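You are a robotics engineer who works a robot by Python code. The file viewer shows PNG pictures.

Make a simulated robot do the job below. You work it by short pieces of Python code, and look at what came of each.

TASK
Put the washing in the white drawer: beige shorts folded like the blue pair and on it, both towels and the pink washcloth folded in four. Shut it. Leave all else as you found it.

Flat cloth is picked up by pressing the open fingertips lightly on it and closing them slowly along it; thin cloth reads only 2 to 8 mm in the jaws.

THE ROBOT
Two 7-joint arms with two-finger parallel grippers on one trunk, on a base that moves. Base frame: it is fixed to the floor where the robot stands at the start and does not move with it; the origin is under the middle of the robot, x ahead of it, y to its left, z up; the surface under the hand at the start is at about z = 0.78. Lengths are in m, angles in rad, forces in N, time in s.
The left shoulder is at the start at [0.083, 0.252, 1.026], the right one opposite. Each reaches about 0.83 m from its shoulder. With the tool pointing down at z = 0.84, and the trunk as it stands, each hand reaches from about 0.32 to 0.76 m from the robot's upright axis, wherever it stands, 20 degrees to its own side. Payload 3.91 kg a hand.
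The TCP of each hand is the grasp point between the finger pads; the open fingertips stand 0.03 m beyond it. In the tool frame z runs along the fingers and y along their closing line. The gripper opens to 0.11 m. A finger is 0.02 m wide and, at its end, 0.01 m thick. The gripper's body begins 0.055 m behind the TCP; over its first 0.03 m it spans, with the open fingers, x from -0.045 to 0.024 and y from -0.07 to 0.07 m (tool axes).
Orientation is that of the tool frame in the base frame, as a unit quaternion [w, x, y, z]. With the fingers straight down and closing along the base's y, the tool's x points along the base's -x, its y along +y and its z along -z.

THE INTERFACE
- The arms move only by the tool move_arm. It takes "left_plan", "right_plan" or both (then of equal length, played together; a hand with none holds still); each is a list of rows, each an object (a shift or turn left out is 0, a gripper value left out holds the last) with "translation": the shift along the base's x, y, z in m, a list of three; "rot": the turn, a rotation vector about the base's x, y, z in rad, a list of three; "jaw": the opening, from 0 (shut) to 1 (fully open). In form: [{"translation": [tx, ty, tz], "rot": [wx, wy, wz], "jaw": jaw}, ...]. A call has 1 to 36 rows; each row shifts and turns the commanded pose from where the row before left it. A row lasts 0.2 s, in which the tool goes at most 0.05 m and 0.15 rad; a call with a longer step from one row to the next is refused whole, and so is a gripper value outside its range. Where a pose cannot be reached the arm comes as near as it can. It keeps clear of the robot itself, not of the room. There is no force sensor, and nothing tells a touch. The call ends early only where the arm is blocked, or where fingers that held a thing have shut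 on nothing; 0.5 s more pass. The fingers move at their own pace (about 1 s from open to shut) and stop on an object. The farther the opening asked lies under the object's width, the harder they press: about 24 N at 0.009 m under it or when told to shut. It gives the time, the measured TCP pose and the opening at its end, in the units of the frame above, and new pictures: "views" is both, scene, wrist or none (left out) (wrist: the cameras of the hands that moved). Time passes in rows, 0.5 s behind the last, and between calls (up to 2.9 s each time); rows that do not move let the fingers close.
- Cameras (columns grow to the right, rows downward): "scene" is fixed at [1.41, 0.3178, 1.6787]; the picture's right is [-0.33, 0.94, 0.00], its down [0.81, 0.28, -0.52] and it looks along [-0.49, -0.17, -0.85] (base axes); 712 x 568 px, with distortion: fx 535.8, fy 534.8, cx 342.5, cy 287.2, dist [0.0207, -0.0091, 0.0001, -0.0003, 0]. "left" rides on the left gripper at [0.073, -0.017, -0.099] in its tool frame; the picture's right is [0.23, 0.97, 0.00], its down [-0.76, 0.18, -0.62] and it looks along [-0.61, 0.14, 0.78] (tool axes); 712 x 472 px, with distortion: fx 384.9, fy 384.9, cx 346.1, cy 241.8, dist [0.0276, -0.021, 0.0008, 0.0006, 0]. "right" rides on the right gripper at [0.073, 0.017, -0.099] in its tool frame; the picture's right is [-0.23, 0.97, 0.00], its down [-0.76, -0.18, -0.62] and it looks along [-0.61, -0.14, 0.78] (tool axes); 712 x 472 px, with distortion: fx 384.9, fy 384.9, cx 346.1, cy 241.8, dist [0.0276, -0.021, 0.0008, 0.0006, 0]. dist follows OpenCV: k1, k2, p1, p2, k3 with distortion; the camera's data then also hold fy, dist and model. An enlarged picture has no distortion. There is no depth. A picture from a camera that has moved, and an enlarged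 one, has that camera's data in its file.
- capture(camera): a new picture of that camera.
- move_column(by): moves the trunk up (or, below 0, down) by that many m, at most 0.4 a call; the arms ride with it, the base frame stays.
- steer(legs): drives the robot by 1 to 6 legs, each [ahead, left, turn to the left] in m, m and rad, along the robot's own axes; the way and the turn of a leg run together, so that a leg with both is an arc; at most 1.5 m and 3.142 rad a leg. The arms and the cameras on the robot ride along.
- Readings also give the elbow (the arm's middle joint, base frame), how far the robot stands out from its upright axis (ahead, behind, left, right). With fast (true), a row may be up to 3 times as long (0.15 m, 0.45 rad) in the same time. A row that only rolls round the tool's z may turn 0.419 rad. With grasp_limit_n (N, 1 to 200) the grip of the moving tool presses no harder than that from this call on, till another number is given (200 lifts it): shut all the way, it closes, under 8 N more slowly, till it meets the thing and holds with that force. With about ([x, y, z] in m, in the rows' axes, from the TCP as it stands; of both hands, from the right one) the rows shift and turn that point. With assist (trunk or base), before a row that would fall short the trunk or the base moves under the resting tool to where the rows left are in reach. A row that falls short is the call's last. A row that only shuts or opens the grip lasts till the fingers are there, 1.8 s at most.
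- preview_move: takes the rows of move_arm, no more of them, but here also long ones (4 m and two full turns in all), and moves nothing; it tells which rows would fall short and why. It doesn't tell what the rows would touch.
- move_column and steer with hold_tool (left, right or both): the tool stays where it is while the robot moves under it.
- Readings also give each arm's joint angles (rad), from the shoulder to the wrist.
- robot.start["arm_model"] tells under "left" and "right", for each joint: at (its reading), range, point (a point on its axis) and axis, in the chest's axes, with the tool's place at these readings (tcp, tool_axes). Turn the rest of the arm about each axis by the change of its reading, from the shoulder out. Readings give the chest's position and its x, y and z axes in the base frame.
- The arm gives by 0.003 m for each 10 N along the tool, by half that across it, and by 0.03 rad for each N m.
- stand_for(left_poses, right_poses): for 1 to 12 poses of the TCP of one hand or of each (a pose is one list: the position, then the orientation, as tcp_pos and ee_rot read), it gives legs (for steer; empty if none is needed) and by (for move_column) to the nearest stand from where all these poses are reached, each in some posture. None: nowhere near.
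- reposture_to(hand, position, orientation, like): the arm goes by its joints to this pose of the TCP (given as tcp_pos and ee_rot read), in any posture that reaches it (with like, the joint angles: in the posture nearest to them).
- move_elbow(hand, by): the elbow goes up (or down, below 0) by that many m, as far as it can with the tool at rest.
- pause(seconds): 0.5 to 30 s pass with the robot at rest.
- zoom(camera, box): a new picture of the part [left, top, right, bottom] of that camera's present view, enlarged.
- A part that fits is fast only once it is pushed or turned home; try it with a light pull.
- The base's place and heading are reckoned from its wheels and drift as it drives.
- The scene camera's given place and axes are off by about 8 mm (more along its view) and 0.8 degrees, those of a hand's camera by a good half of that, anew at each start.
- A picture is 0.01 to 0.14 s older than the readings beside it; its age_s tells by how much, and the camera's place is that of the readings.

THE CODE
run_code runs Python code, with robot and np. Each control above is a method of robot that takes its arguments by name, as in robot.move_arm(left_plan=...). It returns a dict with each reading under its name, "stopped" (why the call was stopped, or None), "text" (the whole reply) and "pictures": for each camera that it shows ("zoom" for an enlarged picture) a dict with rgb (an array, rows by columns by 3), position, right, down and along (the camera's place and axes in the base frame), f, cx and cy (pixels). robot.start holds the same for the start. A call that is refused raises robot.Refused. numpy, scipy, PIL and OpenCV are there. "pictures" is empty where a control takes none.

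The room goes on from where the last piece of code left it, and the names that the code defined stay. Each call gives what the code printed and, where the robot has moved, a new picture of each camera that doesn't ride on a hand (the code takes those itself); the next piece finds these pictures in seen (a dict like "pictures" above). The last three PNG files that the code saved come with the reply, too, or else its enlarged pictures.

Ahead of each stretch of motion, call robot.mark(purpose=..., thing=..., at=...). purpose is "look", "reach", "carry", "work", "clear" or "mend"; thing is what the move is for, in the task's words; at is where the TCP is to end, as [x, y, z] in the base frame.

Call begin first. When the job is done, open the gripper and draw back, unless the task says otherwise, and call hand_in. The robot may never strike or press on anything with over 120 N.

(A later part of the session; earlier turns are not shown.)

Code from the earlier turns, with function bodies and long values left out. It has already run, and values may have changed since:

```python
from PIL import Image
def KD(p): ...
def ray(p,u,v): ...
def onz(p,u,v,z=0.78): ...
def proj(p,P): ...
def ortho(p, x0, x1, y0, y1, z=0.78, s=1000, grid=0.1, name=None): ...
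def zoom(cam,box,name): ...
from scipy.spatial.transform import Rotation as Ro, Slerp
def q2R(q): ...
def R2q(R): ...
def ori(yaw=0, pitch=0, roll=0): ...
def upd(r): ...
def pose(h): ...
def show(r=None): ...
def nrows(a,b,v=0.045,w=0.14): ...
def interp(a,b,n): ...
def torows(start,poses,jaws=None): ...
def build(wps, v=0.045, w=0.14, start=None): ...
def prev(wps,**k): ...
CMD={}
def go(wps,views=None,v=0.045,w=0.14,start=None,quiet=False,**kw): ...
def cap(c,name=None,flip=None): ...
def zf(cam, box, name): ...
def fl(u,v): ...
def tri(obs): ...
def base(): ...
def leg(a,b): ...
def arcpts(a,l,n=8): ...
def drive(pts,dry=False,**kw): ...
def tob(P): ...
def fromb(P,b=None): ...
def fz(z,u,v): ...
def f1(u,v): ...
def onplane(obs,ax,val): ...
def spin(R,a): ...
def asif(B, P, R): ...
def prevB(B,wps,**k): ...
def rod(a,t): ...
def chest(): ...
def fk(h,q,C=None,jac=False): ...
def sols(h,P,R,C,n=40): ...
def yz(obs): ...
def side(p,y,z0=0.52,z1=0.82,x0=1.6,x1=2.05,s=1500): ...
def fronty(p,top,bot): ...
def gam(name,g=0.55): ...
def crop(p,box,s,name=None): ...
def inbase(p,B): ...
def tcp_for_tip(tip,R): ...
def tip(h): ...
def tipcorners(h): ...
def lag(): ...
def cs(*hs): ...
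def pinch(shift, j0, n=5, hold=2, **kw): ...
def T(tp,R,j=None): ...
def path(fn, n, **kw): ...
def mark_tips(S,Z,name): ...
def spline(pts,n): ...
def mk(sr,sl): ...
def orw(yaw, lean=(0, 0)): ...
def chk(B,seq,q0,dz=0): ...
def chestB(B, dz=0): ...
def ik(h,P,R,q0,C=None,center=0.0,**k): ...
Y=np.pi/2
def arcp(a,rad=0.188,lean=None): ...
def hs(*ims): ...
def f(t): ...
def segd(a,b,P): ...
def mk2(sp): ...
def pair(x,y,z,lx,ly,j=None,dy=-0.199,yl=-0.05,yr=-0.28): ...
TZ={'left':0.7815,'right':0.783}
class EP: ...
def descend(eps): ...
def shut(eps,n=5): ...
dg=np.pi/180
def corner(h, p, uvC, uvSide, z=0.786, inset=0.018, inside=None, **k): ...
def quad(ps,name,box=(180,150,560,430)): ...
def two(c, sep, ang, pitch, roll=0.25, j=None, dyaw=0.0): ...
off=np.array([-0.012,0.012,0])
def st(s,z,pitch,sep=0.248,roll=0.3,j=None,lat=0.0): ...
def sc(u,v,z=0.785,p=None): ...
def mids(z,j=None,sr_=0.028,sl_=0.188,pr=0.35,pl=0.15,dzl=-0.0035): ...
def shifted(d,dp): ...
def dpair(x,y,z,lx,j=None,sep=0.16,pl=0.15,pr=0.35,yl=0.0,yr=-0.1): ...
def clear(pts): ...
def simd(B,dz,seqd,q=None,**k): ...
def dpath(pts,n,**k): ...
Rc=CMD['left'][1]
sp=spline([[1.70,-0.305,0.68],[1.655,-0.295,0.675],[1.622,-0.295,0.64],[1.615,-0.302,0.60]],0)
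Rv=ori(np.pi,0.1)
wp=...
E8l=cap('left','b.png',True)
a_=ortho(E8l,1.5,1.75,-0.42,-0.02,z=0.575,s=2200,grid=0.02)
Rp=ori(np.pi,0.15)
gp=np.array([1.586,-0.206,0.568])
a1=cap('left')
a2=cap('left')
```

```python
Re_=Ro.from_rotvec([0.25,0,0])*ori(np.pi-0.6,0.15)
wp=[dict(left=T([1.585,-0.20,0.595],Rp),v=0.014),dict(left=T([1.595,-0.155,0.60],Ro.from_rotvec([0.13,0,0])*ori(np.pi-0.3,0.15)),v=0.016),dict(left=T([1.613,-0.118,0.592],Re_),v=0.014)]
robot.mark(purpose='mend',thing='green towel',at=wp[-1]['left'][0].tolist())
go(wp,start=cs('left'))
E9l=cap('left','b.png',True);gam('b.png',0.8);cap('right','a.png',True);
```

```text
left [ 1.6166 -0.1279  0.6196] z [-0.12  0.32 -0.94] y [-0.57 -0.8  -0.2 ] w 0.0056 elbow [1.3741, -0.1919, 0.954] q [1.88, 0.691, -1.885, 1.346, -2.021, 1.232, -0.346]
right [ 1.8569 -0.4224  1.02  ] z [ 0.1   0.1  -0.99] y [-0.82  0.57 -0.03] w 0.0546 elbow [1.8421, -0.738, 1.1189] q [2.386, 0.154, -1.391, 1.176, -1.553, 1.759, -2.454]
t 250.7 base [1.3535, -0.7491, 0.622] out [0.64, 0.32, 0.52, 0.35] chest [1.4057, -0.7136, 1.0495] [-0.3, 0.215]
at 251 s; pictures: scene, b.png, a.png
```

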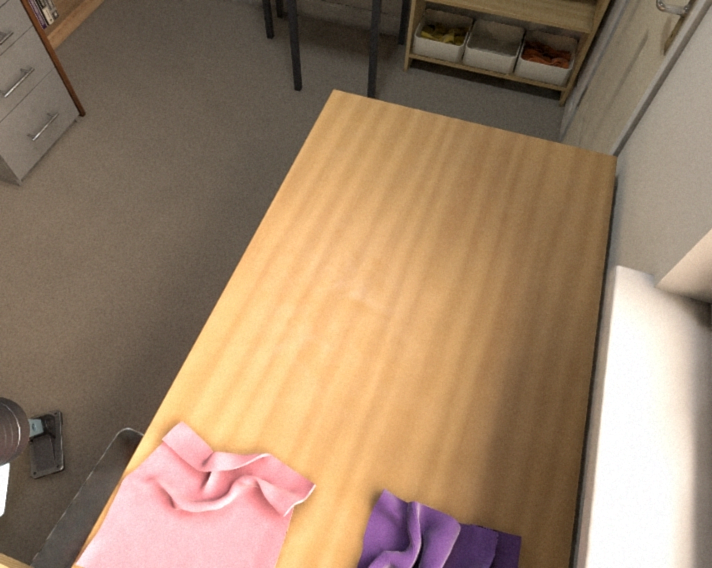

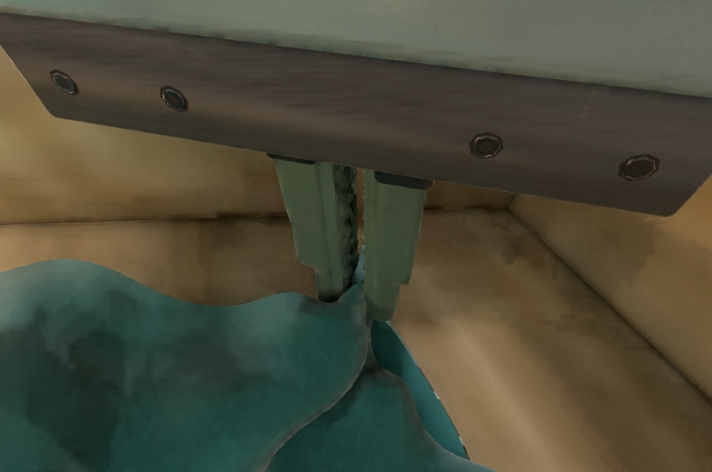

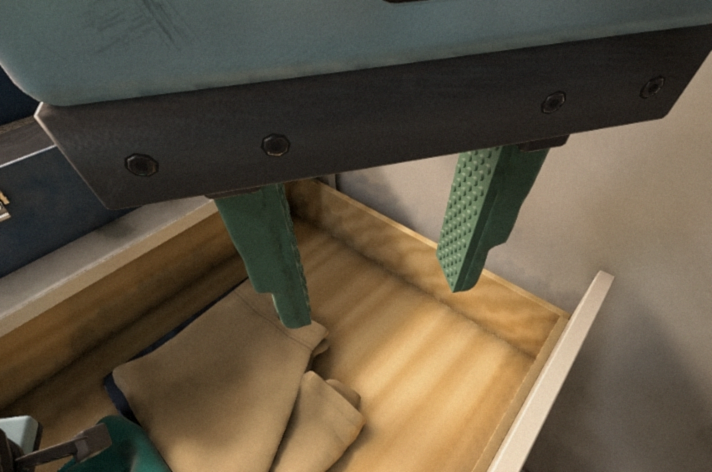

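```python
wp=[dict(left=T([1.612,-0.108,0.591],Re_),v=0.006),dict(left=T([1.612,-0.108,0.594],Re_,0.3),n=2),dict(left=T([1.625,-0.15,0.68],Ro.from_rotvec([0.2,0,0])*ori(np.pi-0.8,0.1)),v=0.035),dict(left=T([1.63,-0.35,0.83],orw(Y-0.15,(0,-0.05)),0.45))]
robot.mark(purpose='clear',thing='green towel',at=wp[-1]['left'][0].tolist())
r=prev(wp,start=cs('left'))
if 'every row is in reach' in r['text']:
    go(wp,start=cs('left'))
    E10=cap('left','b.png',True);gam('b.png',0.8)
    a_=ortho(E10,1.5,1.85,-0.42,-0.02,z=0.585,s=2000,grid=0.02);Image.fromarray((255*(a_/255.)**0.7).astype(np.uint8)).save('o.png')
```

```text
15 rows: every row is in reach
left [ 1.6312 -0.3476  0.8594] z [-0.   -0.05 -1.  ] y [-0.99  0.15 -0.  ] w 0.0496 elbow [1.368, -0.1798, 1.0597] q [2.25, 0.747, -1.646, 2.012, -1.475, 1.504, -1.086]
right [ 1.8574 -0.4223  1.0199] z [ 0.1   0.1  -0.99] y [-0.82  0.57 -0.03] w 0.0546 elbow [1.8418, -0.737, 1.1181] q [2.388, 0.154, -1.391, 1.176, -1.553, 1.761, -2.454]
t 254.9 base [1.3535, -0.7491, 0.622] out [0.64, 0.32, 0.52, 0.35] chest [1.4059, -0.7134, 1.0488] [-0.3, 0.215]
at 255 s; pictures: scene, b.png, o.png
```

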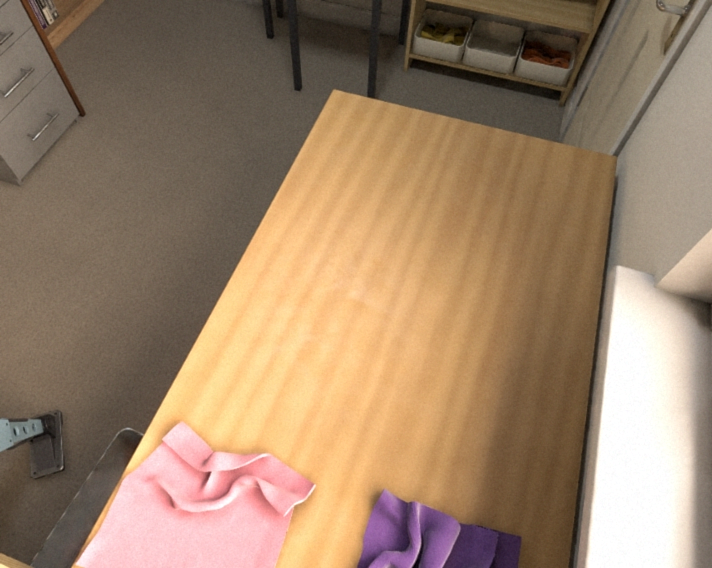

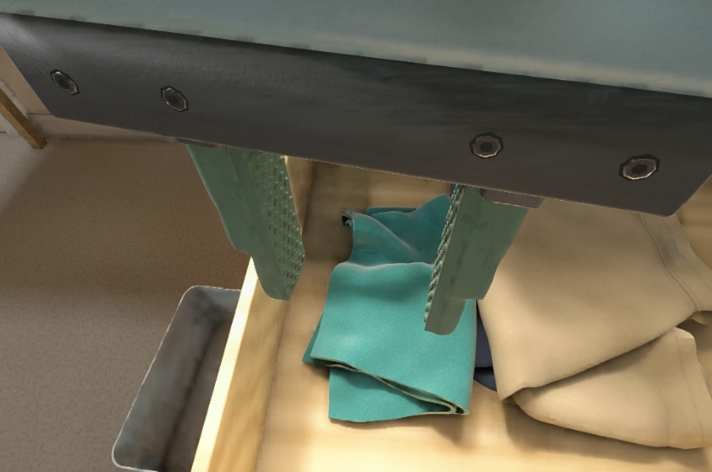

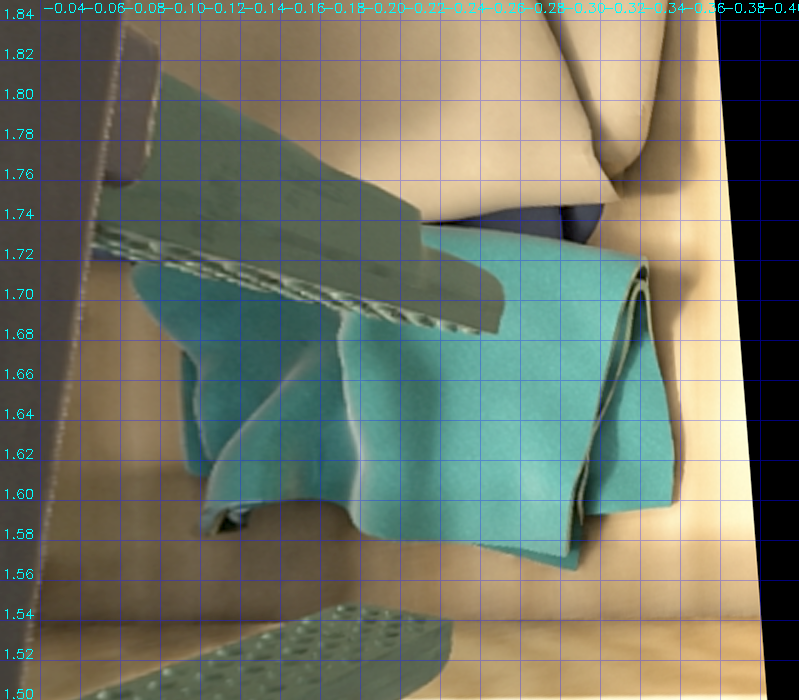

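```python
zf('left',[290,180,510,430],'z1.png');gam('z1.png',0.8)
E10r=cap('right');zf('right',[40,380,220,472],'z2.png');gam('z2.png',0.7)
```

```text
at 255 s; pictures: z1.png, z2.png
```

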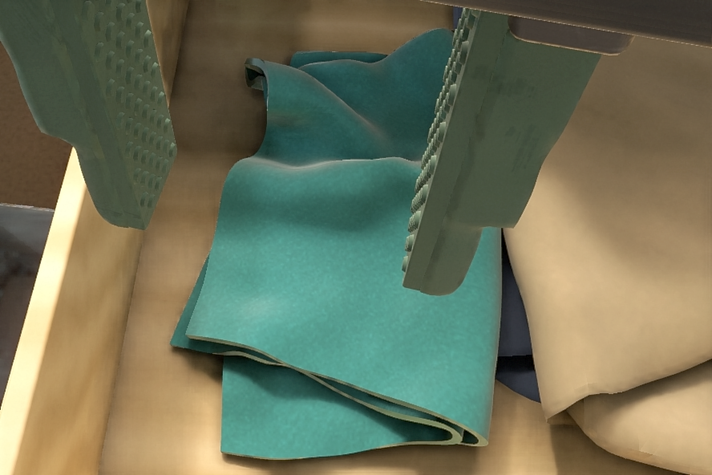

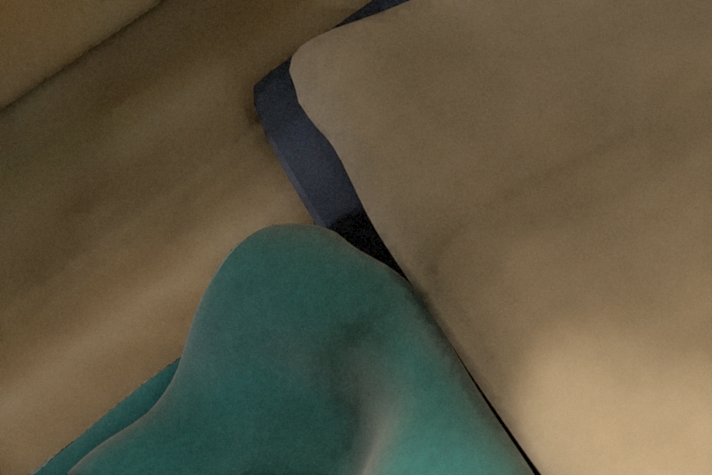

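```python
Rs=orw(Y,(-0.38,0));gp=np.array([1.579,-0.290,0.5745])
robot.mark(purpose='mend',thing='green towel',at=[1.60,-0.33,0.60])
go([dict(left=T([1.60,-0.30,0.68],Rs,0.0)),dict(left=T(gp+[0,0,0.016],Rs),v=0.035),dict(left=T(gp,Rs),v=0.0081)],start=cs('left'),quiet=True);print(lag())
for i in range(2):
    if lag()['left'][2]>1.2: break
    gp[2]-=0.002;go([dict(left=T(gp,Rs))],start=cs('left'),quiet=True);print(lag())
gp[2]+=max(0,lag()['left'][2]/1000-0.0015)
a1=cap('left')
go([dict(left=T(gp+[0.009,-0.04,0.0005],Rs),v=0.0085)],start=cs('left'),quiet=True);print(lag())
a2=cap('left');quad([a1,a2],'a.png',box=(200,150,700,470));gam('a.png',0.8)
```

```text
{'right': [0.2, 0.2, 0.5], 'left': [1.7, 0.3, 2.2]}
{'right': [0.2, 0.4, 0.3], 'left': [1.3, 2.0, 0.9]}
at 258 s; pictures: scene, a.png
```

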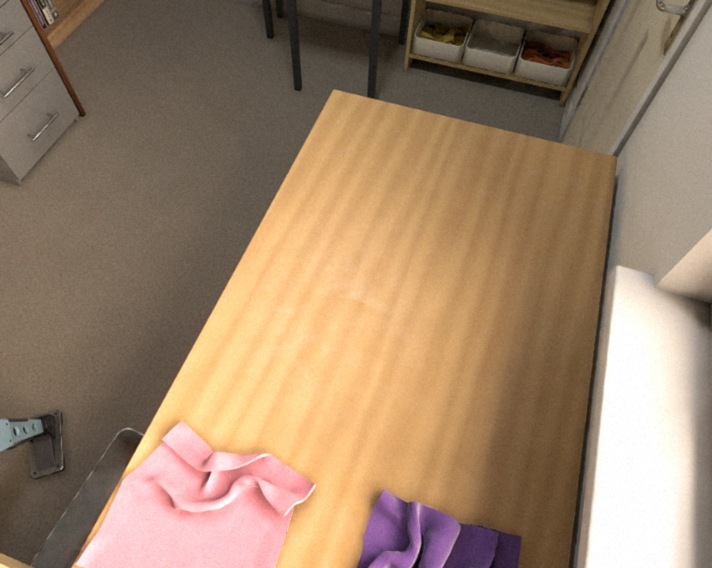

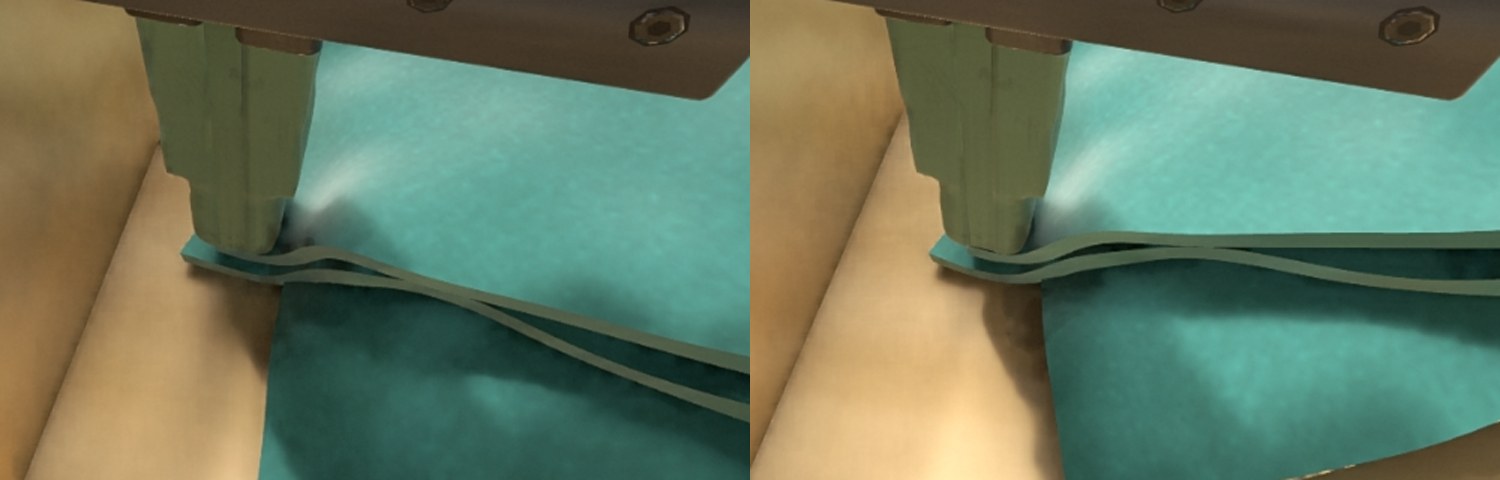

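```python
robot.mark(purpose='clear',thing='green towel',at=[1.64,-0.36,0.80])
go([dict(left=T(gp+[0.02,-0.04,0.05],Rs),v=0.03),dict(left=T([1.64,-0.365,0.77],orw(Y-0.1,(-0.05,-0.03)),1.0))],start=cs('left'),quiet=True)
E11=cap('left','b.png',True);gam('b.png',0.8)
a_=ortho(E11,1.5,1.85,-0.44,-0.04,z=0.58,s=2000,grid=0.02);Image.fromarray((255*(a_/255.)**0.7).astype(np.uint8)).save('o.png')
```

```text
at 260 s; pictures: scene, b.png, o.png
```

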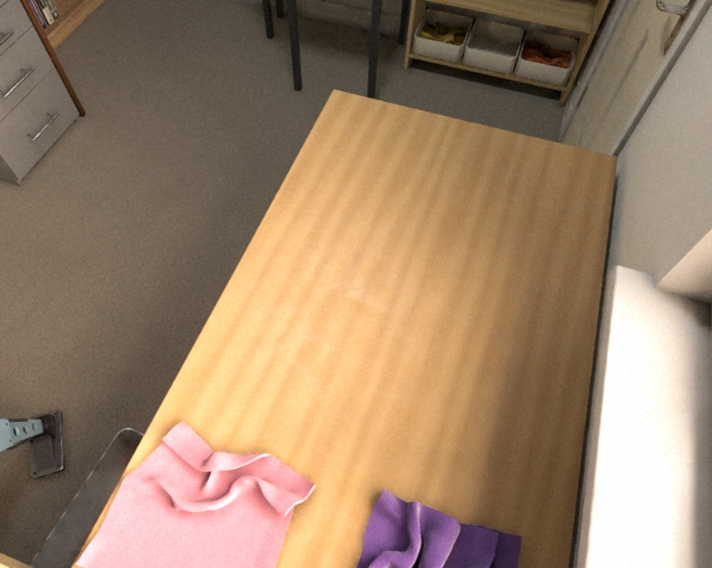

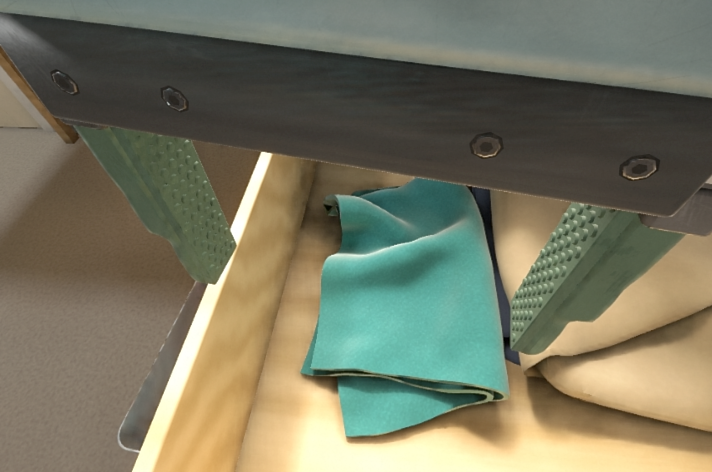

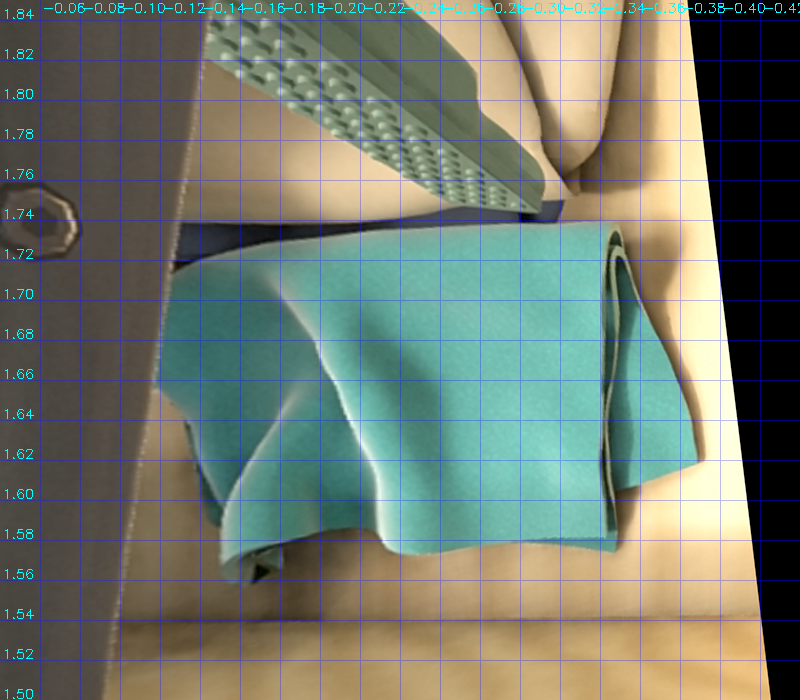

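```python
eC=EP('left',(1.68,-0.369),90*dg,g=0.062,t=0.010,pitch=0.0,out=0.008,yaw0=np.pi,tz=0.567,press=0.0015,wend=0.016)
wp=[dict(left=T([1.67,-0.345,0.70],ori(Y+0.9,0),0.64)),dict(left=eC.hover(0.05))]
r=prev(wp+[dict(left=eC.down())],start=cs('left'))
if 'every row is in reach' in r['text']:
    robot.mark(purpose='mend',thing='green towel',at=eC.down()[0].tolist())
    go(wp,start=cs('left'),quiet=True)
    descend([eC]);print(lag())
    a1=cap('left')
    if 0.6<lag()['left'][2]<6: shut([eC],n=6)
    a2=cap('left');quad([a1,a2],'a.png',box=(120,150,600,470));gam('a.png',0.8)
```

```text
15 rows: every row is in reach
{'right': [0.1, 0.4, 0.4], 'left': [1.2, 1.2, 1.8]}
{'left': 0.0106} {'right': [0.1, 0.3, 0.4], 'left': [1.8, -0.3, 2.9]}
at 267 s; pictures: scene, a.png
```

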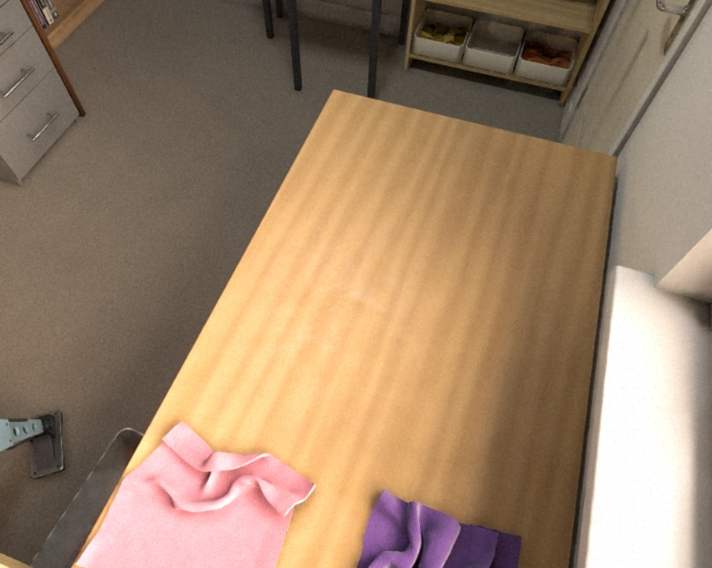

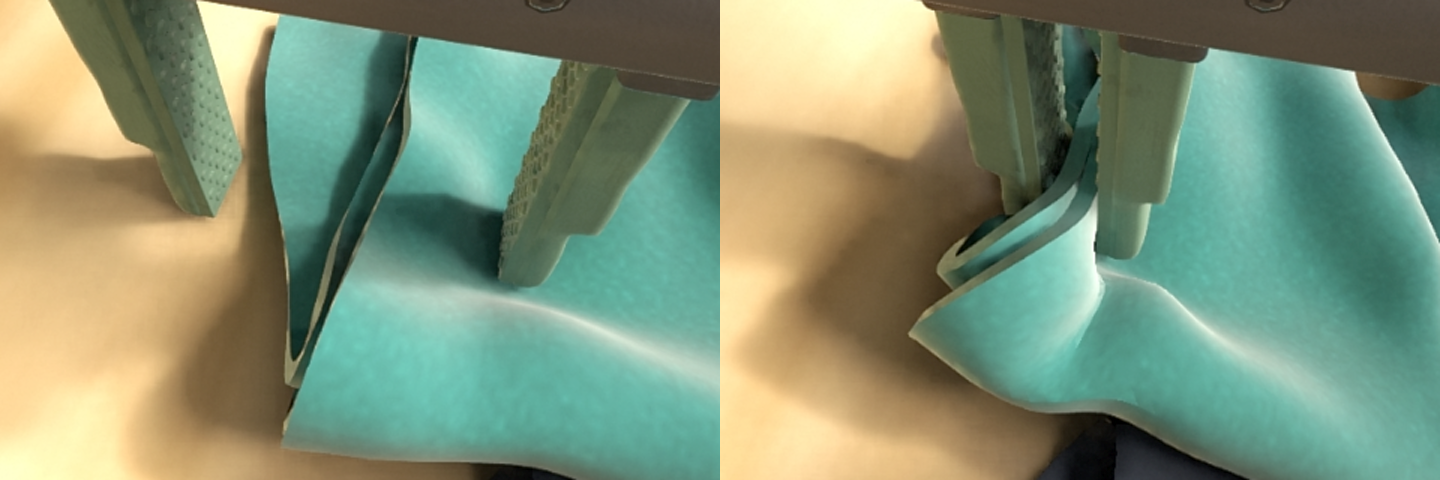

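```python
import inspect
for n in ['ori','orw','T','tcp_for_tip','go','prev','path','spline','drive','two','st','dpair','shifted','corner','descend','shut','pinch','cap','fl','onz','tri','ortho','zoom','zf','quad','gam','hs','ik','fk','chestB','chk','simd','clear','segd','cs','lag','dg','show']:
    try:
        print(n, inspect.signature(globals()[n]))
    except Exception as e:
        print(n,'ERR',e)
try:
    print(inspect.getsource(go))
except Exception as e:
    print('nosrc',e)
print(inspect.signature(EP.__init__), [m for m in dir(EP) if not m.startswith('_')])
print(TZ, off, base(), tip('left'), tip('right'))
pl=cap('left','l.png',True); pr=cap('right','r.png',True); ps=cap('scene','s.png',False)
```

```text
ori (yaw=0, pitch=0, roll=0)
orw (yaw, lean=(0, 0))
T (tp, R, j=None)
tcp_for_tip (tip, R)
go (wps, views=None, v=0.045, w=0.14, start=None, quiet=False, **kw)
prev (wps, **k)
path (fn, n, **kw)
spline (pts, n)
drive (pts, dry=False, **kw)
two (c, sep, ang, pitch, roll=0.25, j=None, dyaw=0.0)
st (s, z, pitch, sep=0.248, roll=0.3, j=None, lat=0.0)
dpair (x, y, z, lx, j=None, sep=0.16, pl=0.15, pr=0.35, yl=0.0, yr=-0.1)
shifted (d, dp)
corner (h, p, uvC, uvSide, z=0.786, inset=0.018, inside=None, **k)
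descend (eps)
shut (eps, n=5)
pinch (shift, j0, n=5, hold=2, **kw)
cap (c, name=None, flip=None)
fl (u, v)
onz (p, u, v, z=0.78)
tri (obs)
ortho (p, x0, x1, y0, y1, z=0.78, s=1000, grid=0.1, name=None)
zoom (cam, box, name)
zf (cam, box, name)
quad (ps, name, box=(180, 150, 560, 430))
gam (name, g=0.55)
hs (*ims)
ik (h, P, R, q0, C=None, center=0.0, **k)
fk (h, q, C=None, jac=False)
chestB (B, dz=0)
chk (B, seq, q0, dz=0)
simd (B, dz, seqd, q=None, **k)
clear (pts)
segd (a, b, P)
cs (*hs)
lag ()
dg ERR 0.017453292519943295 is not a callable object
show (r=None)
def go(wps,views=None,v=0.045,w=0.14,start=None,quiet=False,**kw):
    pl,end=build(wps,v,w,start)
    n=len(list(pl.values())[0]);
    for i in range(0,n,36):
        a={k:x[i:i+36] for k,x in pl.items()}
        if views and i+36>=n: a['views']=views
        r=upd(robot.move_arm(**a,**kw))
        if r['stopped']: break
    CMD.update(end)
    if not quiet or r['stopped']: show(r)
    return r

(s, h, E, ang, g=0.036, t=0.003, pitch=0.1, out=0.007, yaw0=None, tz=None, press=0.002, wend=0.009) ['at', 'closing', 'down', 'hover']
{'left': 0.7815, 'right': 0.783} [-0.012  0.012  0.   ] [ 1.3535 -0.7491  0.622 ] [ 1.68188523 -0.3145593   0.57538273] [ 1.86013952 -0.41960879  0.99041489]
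at 267 s; pictures: l.png, r.png, s.png
```

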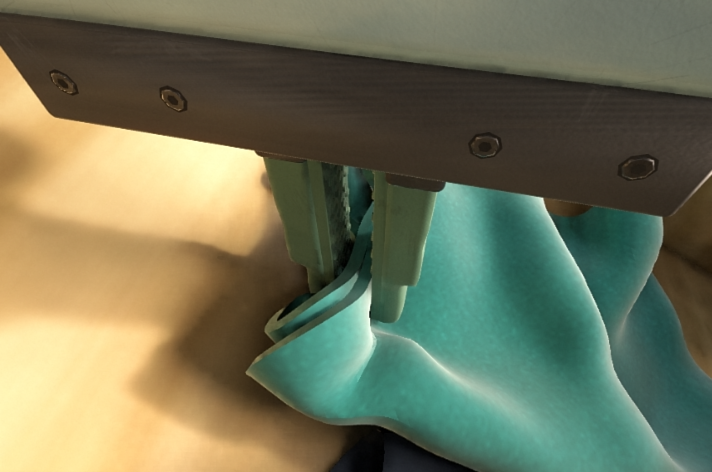

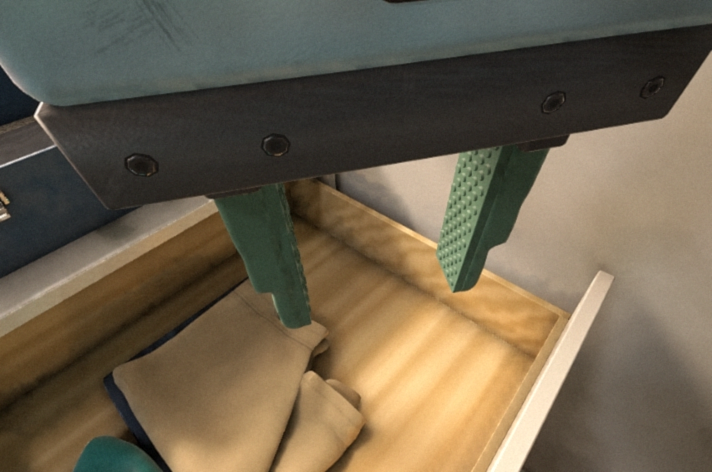

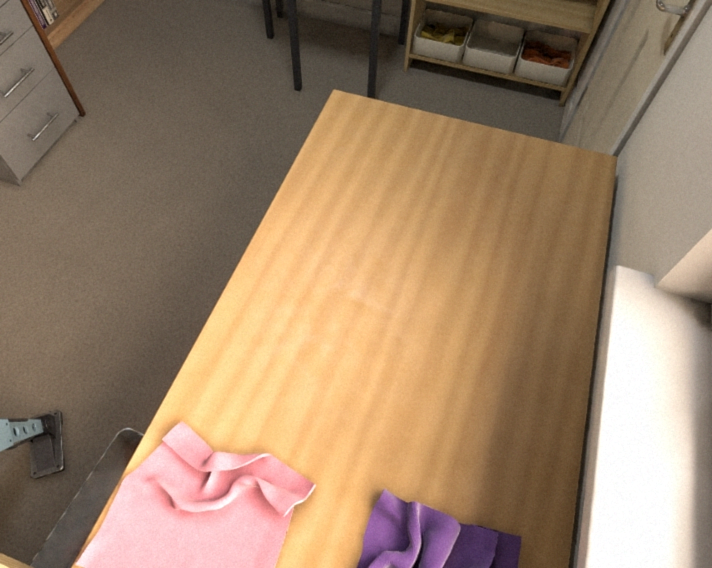

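```python
show()
print(CMD['left'][0],CMD['left'][1].as_matrix().round(2))
Image.fromarray(np.ascontiguousarray(pr['rgb'][::-1,::-1])).save('r.png')
```

```text
left [ 1.6818 -0.3276  0.6024] z [ 0.    0.43 -0.9 ] y [-0.   -0.9  -0.43] w 0.0106 elbow [1.4649, -0.251, 0.924] q [1.829, 0.354, -1.96, 1.569, -2.251, 1.412, 0.841]
right [ 1.8571 -0.4227  1.0201] z [ 0.1   0.1  -0.99] y [-0.82  0.57 -0.03] w 0.0546 elbow [1.8421, -0.7379, 1.119] q [2.384, 0.154, -1.391, 1.178, -1.555, 1.759, -2.454]
t 267.0 base [1.3535, -0.7491, 0.622] out [0.64, 0.32, 0.42, 0.35] chest [1.4055, -0.714, 1.0499] [-0.3, 0.215]
[ 1.68       -0.32725254  0.59953369] [[ 1.   -0.    0.  ]
 [-0.   -0.9   0.43]
 [-0.   -0.43 -0.9 ]]
at 267 s; pictures: r.png
```

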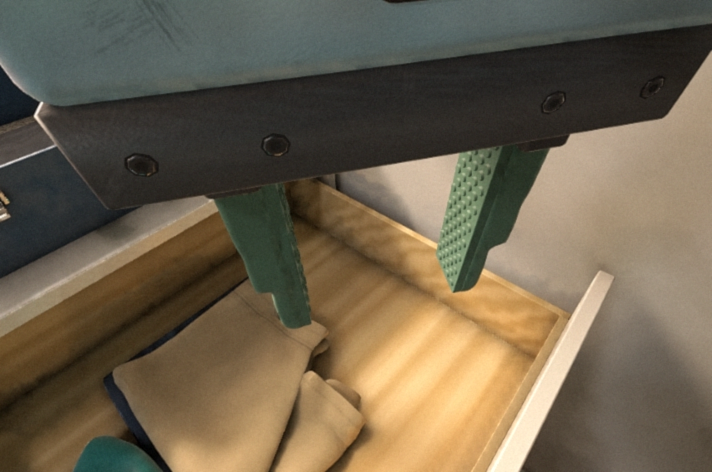

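```python
robot.mark(purpose='mend',thing='green towel',at=[1.64,-0.24,1.08])
pts=[[1.68,-0.314,0.573,0.45],[1.675,-0.295,0.625,0.40],[1.665,-0.255,0.69,0.25],[1.655,-0.215,0.765,0.1],[1.65,-0.21,0.85,0.0],[1.645,-0.225,0.95,0.0],[1.64,-0.24,1.05,0.0]]
sp=spline(pts,0)
w=path(lambda t:(lambda a:dict(left=T(a[:3],orw(np.pi,(0,a[3])))))(sp(t)),14)
r=prev(w,start=cs('left'))
if 'every row is in reach' in r['text']:
    go(w,start=cs('left'))
pl=cap('left','l.png',True); pr=cap('right','r.png',True)
```

```text
14 rows: every row is in reach
left [ 1.6415 -0.2388  1.08  ] z [ 0. -0. -1.] y [ 0. -1.  0.] w 0.0096 elbow [1.3551, -0.1991, 1.1591] q [2.621, 0.714, -1.552, 1.511, -1.225, 1.902, 0.239]
right [ 1.8575 -0.422   1.0195] z [ 0.1   0.1  -0.99] y [-0.82  0.57 -0.03] w 0.0546 elbow [1.8419, -0.7369, 1.1179] q [2.386, 0.154, -1.391, 1.176, -1.553, 1.759, -2.454]
t 270.4 base [1.3535, -0.7491, 0.622] out [0.64, 0.32, 0.52, 0.35] chest [1.4058, -0.7132, 1.0487] [-0.3, 0.215]
at 271 s; pictures: scene, l.png, r.png
```

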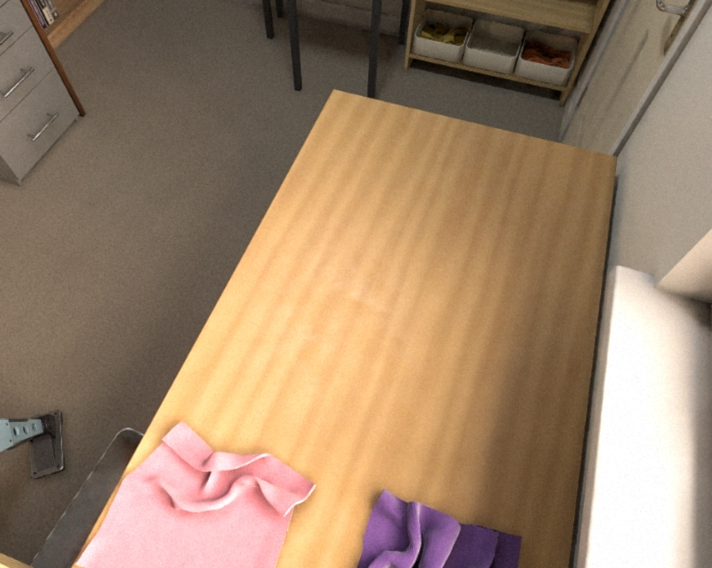

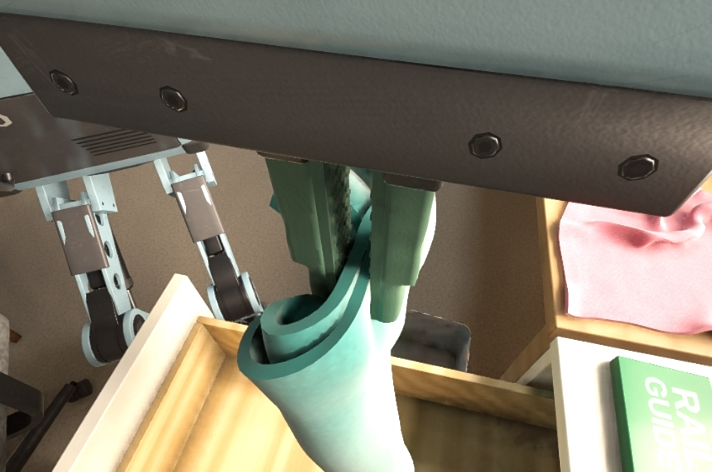

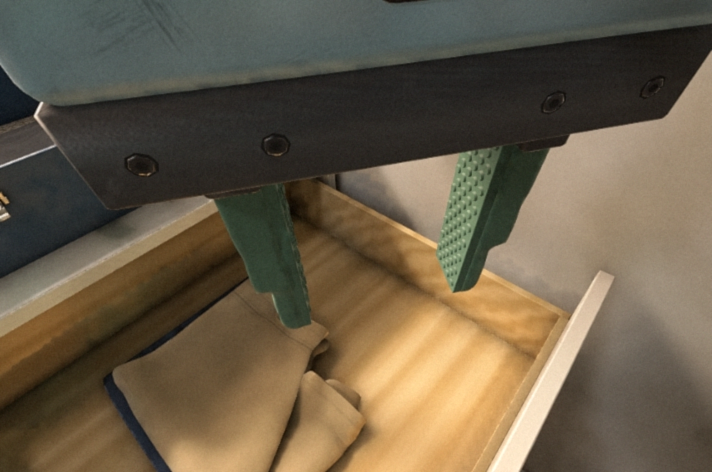

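```python
robot.mark(purpose='mend',thing='green towel',at=[0.79,0.30,1.08])
r=drive([[0.97,-0.72,0.95],[0.85,-0.47,1.2],[0.86,-0.28,1.25]])
ps=cap('scene','s.png'); pl=cap('left','l.png',True); pr=cap('right','r.png',True)
```

```text
left [0.7824 0.2977 1.0791] z [ 0.01 -0.   -1.  ] y [ 0.59 -0.8   0.01] w 0.0096 elbow [0.5289, 0.1591, 1.1589] q [2.62, 0.716, -1.552, 1.511, -1.225, 1.901, 0.234]
right [1.0651 0.2795 1.0194] z [ 0.02  0.14 -0.99] y [-1.   -0.04 -0.03] w 0.0546 elbow [1.241, 0.017, 1.118] q [2.386, 0.154, -1.391, 1.176, -1.553, 1.759, -2.454]
t 278.5 base [0.8546, -0.288, 1.256] out [0.64, 0.32, 0.52, 0.35] chest [0.8764, -0.2233, 1.049] [-0.299, 0.215]
at 280 s; pictures: scene, s.png, l.png, r.png
```

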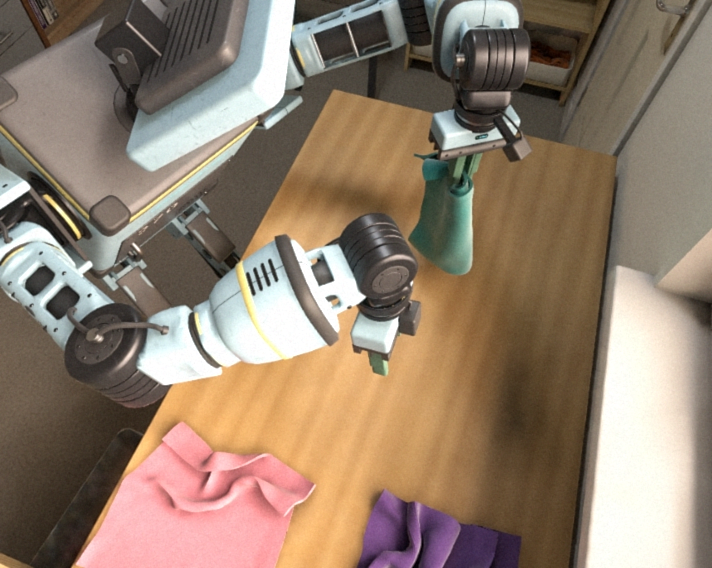

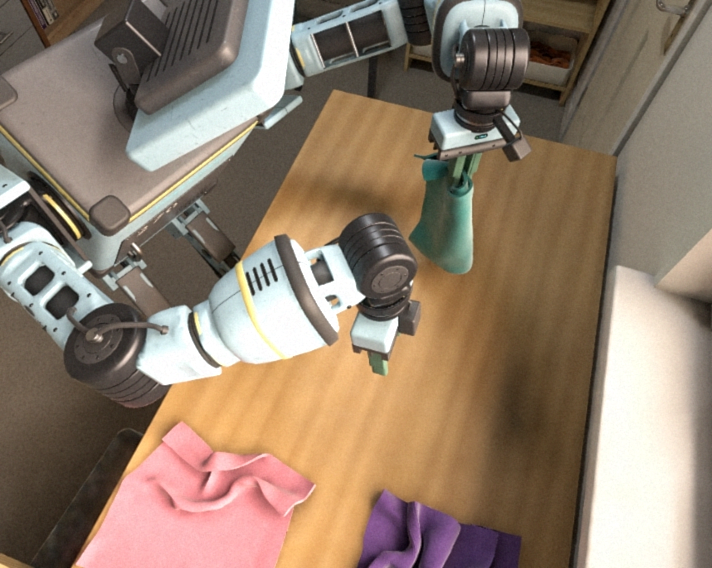

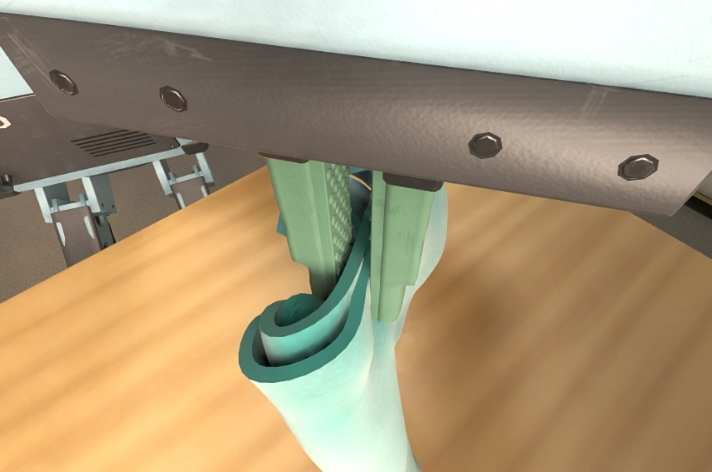

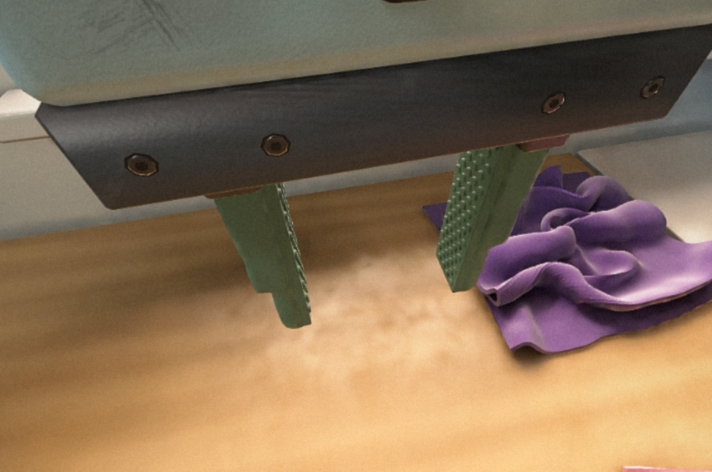

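```python
CMD['left']=pose('left');CMD['right']=pose('right')
z=zoom('scene',[370,130,530,290],'z.png')
z2=zf('right',[410,130,712,380],'z2.png')
```

```text
at 281 s; pictures: z.png, z2.png
```

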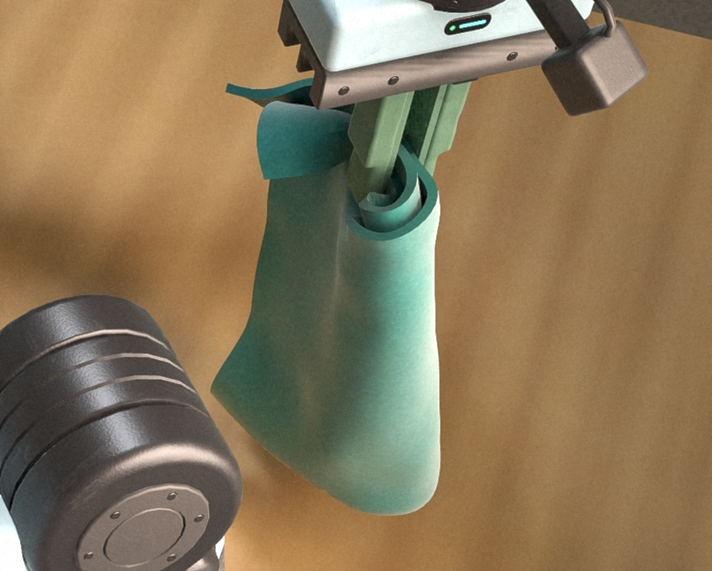

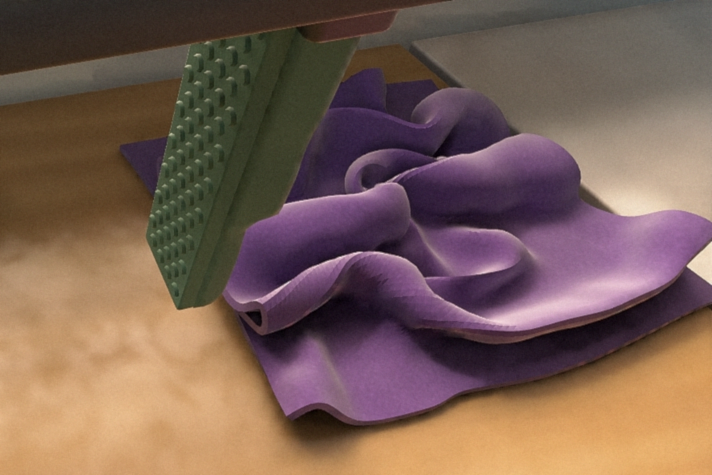

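```python
phi=1.40;fw=np.array([np.cos(phi),np.sin(phi)]);ur=np.array([fw[1],-fw[0]])
c0=np.array([0.89,0.29])
yaw0=np.pi+0.634;yaw1=phi+np.pi
pts=[[-0.107,1.05,0,yaw0],[-0.11,1.02,0,yaw0+0.4],[-0.095,0.98,0,yaw1],[-0.04,0.93,0.1,yaw1],[0.02,0.872,0.25,yaw1],[0.075,0.822,0.4,yaw1],[0.115,0.794,0.45,yaw1]]
sp=spline(pts,0)
pR0,RR0=pose('right');tR0=tip('right')
from scipy.spatial.transform import Slerp
RR1=ori(phi-0.5,0.15,0.15);tR1=np.array([1.28,0.17,1.0]);sl=Slerp([0,1],Ro.concatenate([RR0,RR1]))
def f(t):
    a=sp(t);s=min(1,t*2.0);s=s*s*(3-2*s)
    return dict(left=T([*(c0+a[0]*ur),a[1]],orw(a[3],tuple(-a[2]*ur))),right=T(tR0+(tR1-tR0)*s,sl(s)))
w=path(f,18)
r=prev(w,start=cs())
if 'every row is in reach' in r['text']:
    robot.mark(purpose='mend',thing='green towel',at=list(map(float,w[-1]['left'][0])))
    go(w,start=cs())
pl=cap('left','l.png',True); pr=cap('right','r.png',True)
z=zoom('scene',[330,200,570,440],'z.png')
```

```text
19 rows: every row is in reach
left [1.0162 0.2678 0.8222] z [-0.43  0.07 -0.9 ] y [ 0.89 -0.15 -0.43] w 0.0096 elbow [0.811, 0.157, 1.053] q [2.238, -0.138, -1.897, 0.937, -1.475, 1.765, 1.178]
right [1.282  0.1636 1.0298] z [-0.02  0.21 -0.98] y [-0.79  0.6   0.15] w 0.0546 elbow [1.4129, -0.13, 1.0918] q [2.358, 0.846, -1.307, 1.669, -1.482, 1.772, -1.944]
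t 285.4 base [0.8546, -0.2876, 1.256] out [0.68, 0.32, 0.31, 0.56] chest [0.8766, -0.2234, 1.0481] [-0.299, 0.215]
at 285 s; pictures: scene, l.png, r.png, z.png
```

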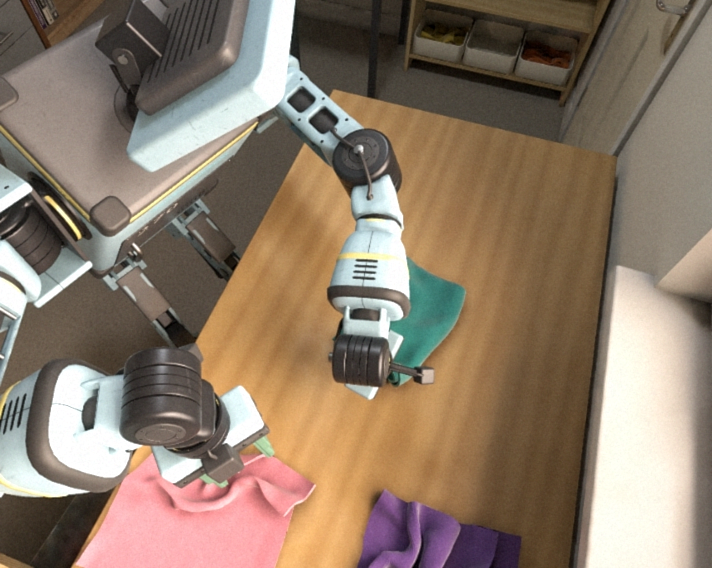

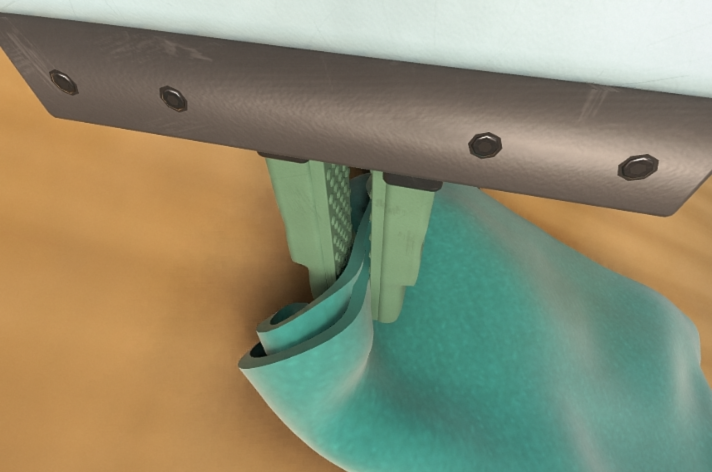

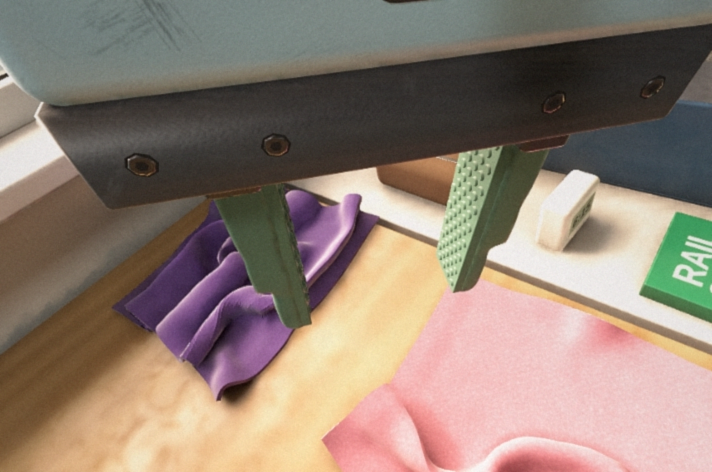

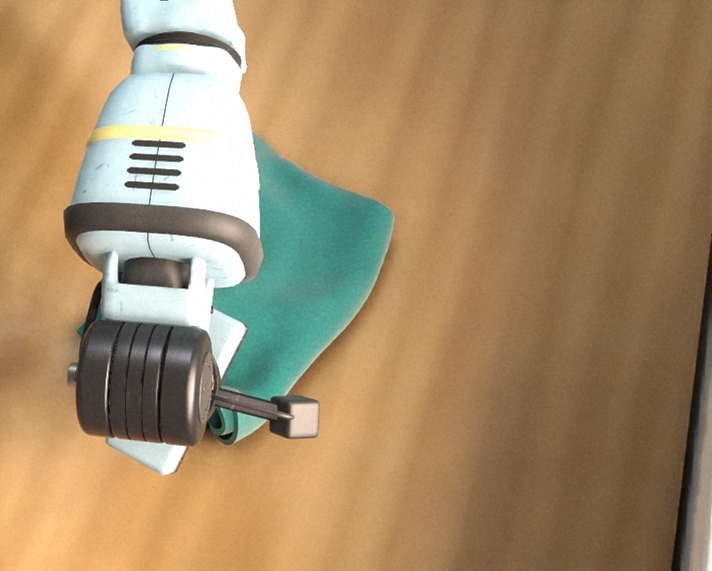

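```python
Pe=np.array([*(c0+0.115*ur),0.794]);u3=np.array([*ur,0])
Rl=orw(yaw1,tuple(-0.45*ur))
w=[dict(left=T(Pe+0.006*u3+[0,0,0.001],Rl,0.2)),dict(left=T(Pe+0.018*u3+[0,0,0.002],orw(yaw1,tuple(-0.36*ur)),0.28)),dict(left=T(Pe+0.034*u3+[0,0,0.002],orw(yaw1,tuple(-0.26*ur)))),dict(left=T(Pe+0.052*u3+[0,0,0.004],orw(yaw1,tuple(-0.16*ur))))]
sp=spline([[0.167,0.0,0.798,yaw1,-0.16],[0.165,-0.005,0.85,yaw1-0.25,-0.05],[0.09,-0.03,0.93,yaw1-0.9,0],[-0.03,-0.07,0.97,yaw1-1.65,0],[-0.14,-0.10,0.97,yaw1-2.4,0],[-0.2,-0.12,0.96,yaw1-3.0,0]],0)
def f(t):
    a=sp(t);return dict(left=T([*(c0+a[0]*ur+a[1]*fw),a[2]],orw(a[3],tuple(a[4]*ur)),0.4))
w2=path(f,26)
r=prev(w+w2,start=cs('left'))
if 'every row is in reach' in r['text']:
    robot.mark(purpose='clear',thing='green towel',at=list(map(float,w2[-1]['left'][0])))
    go(w+w2,start=cs('left'))
pl=cap('left','l.png',True); ps=cap('scene')
z=zoom('scene',[310,220,510,420],'z.png')
ortho(z,0.65,1.15,0.05,0.55,z=0.788,s=1400,grid=0.05,name='o.png');
```

```text
31 rows: every row is in reach
left [0.6731 0.2043 0.9904] z [ 0. -0. -1.] y [-1.    0.03 -0.  ] w 0.0436 elbow [0.4027, 0.101, 1.0711] q [2.314, 1.185, -1.278, 2.121, -1.276, 1.904, -1.866]
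right [1.2819 0.1637 1.0295] z [-0.02  0.21 -0.98] y [-0.79  0.6   0.15] w 0.0546 elbow [1.413, -0.1299, 1.093] q [2.354, 0.848, -1.307, 1.67, -1.484, 1.768, -1.943]
t 292.7 base [0.8546, -0.2876, 1.256] out [0.59, 0.32, 0.62, 0.56] chest [0.8763, -0.2233, 1.0492] [-0.299, 0.215]
at 293 s; pictures: scene, l.png, z.png, o.png
```

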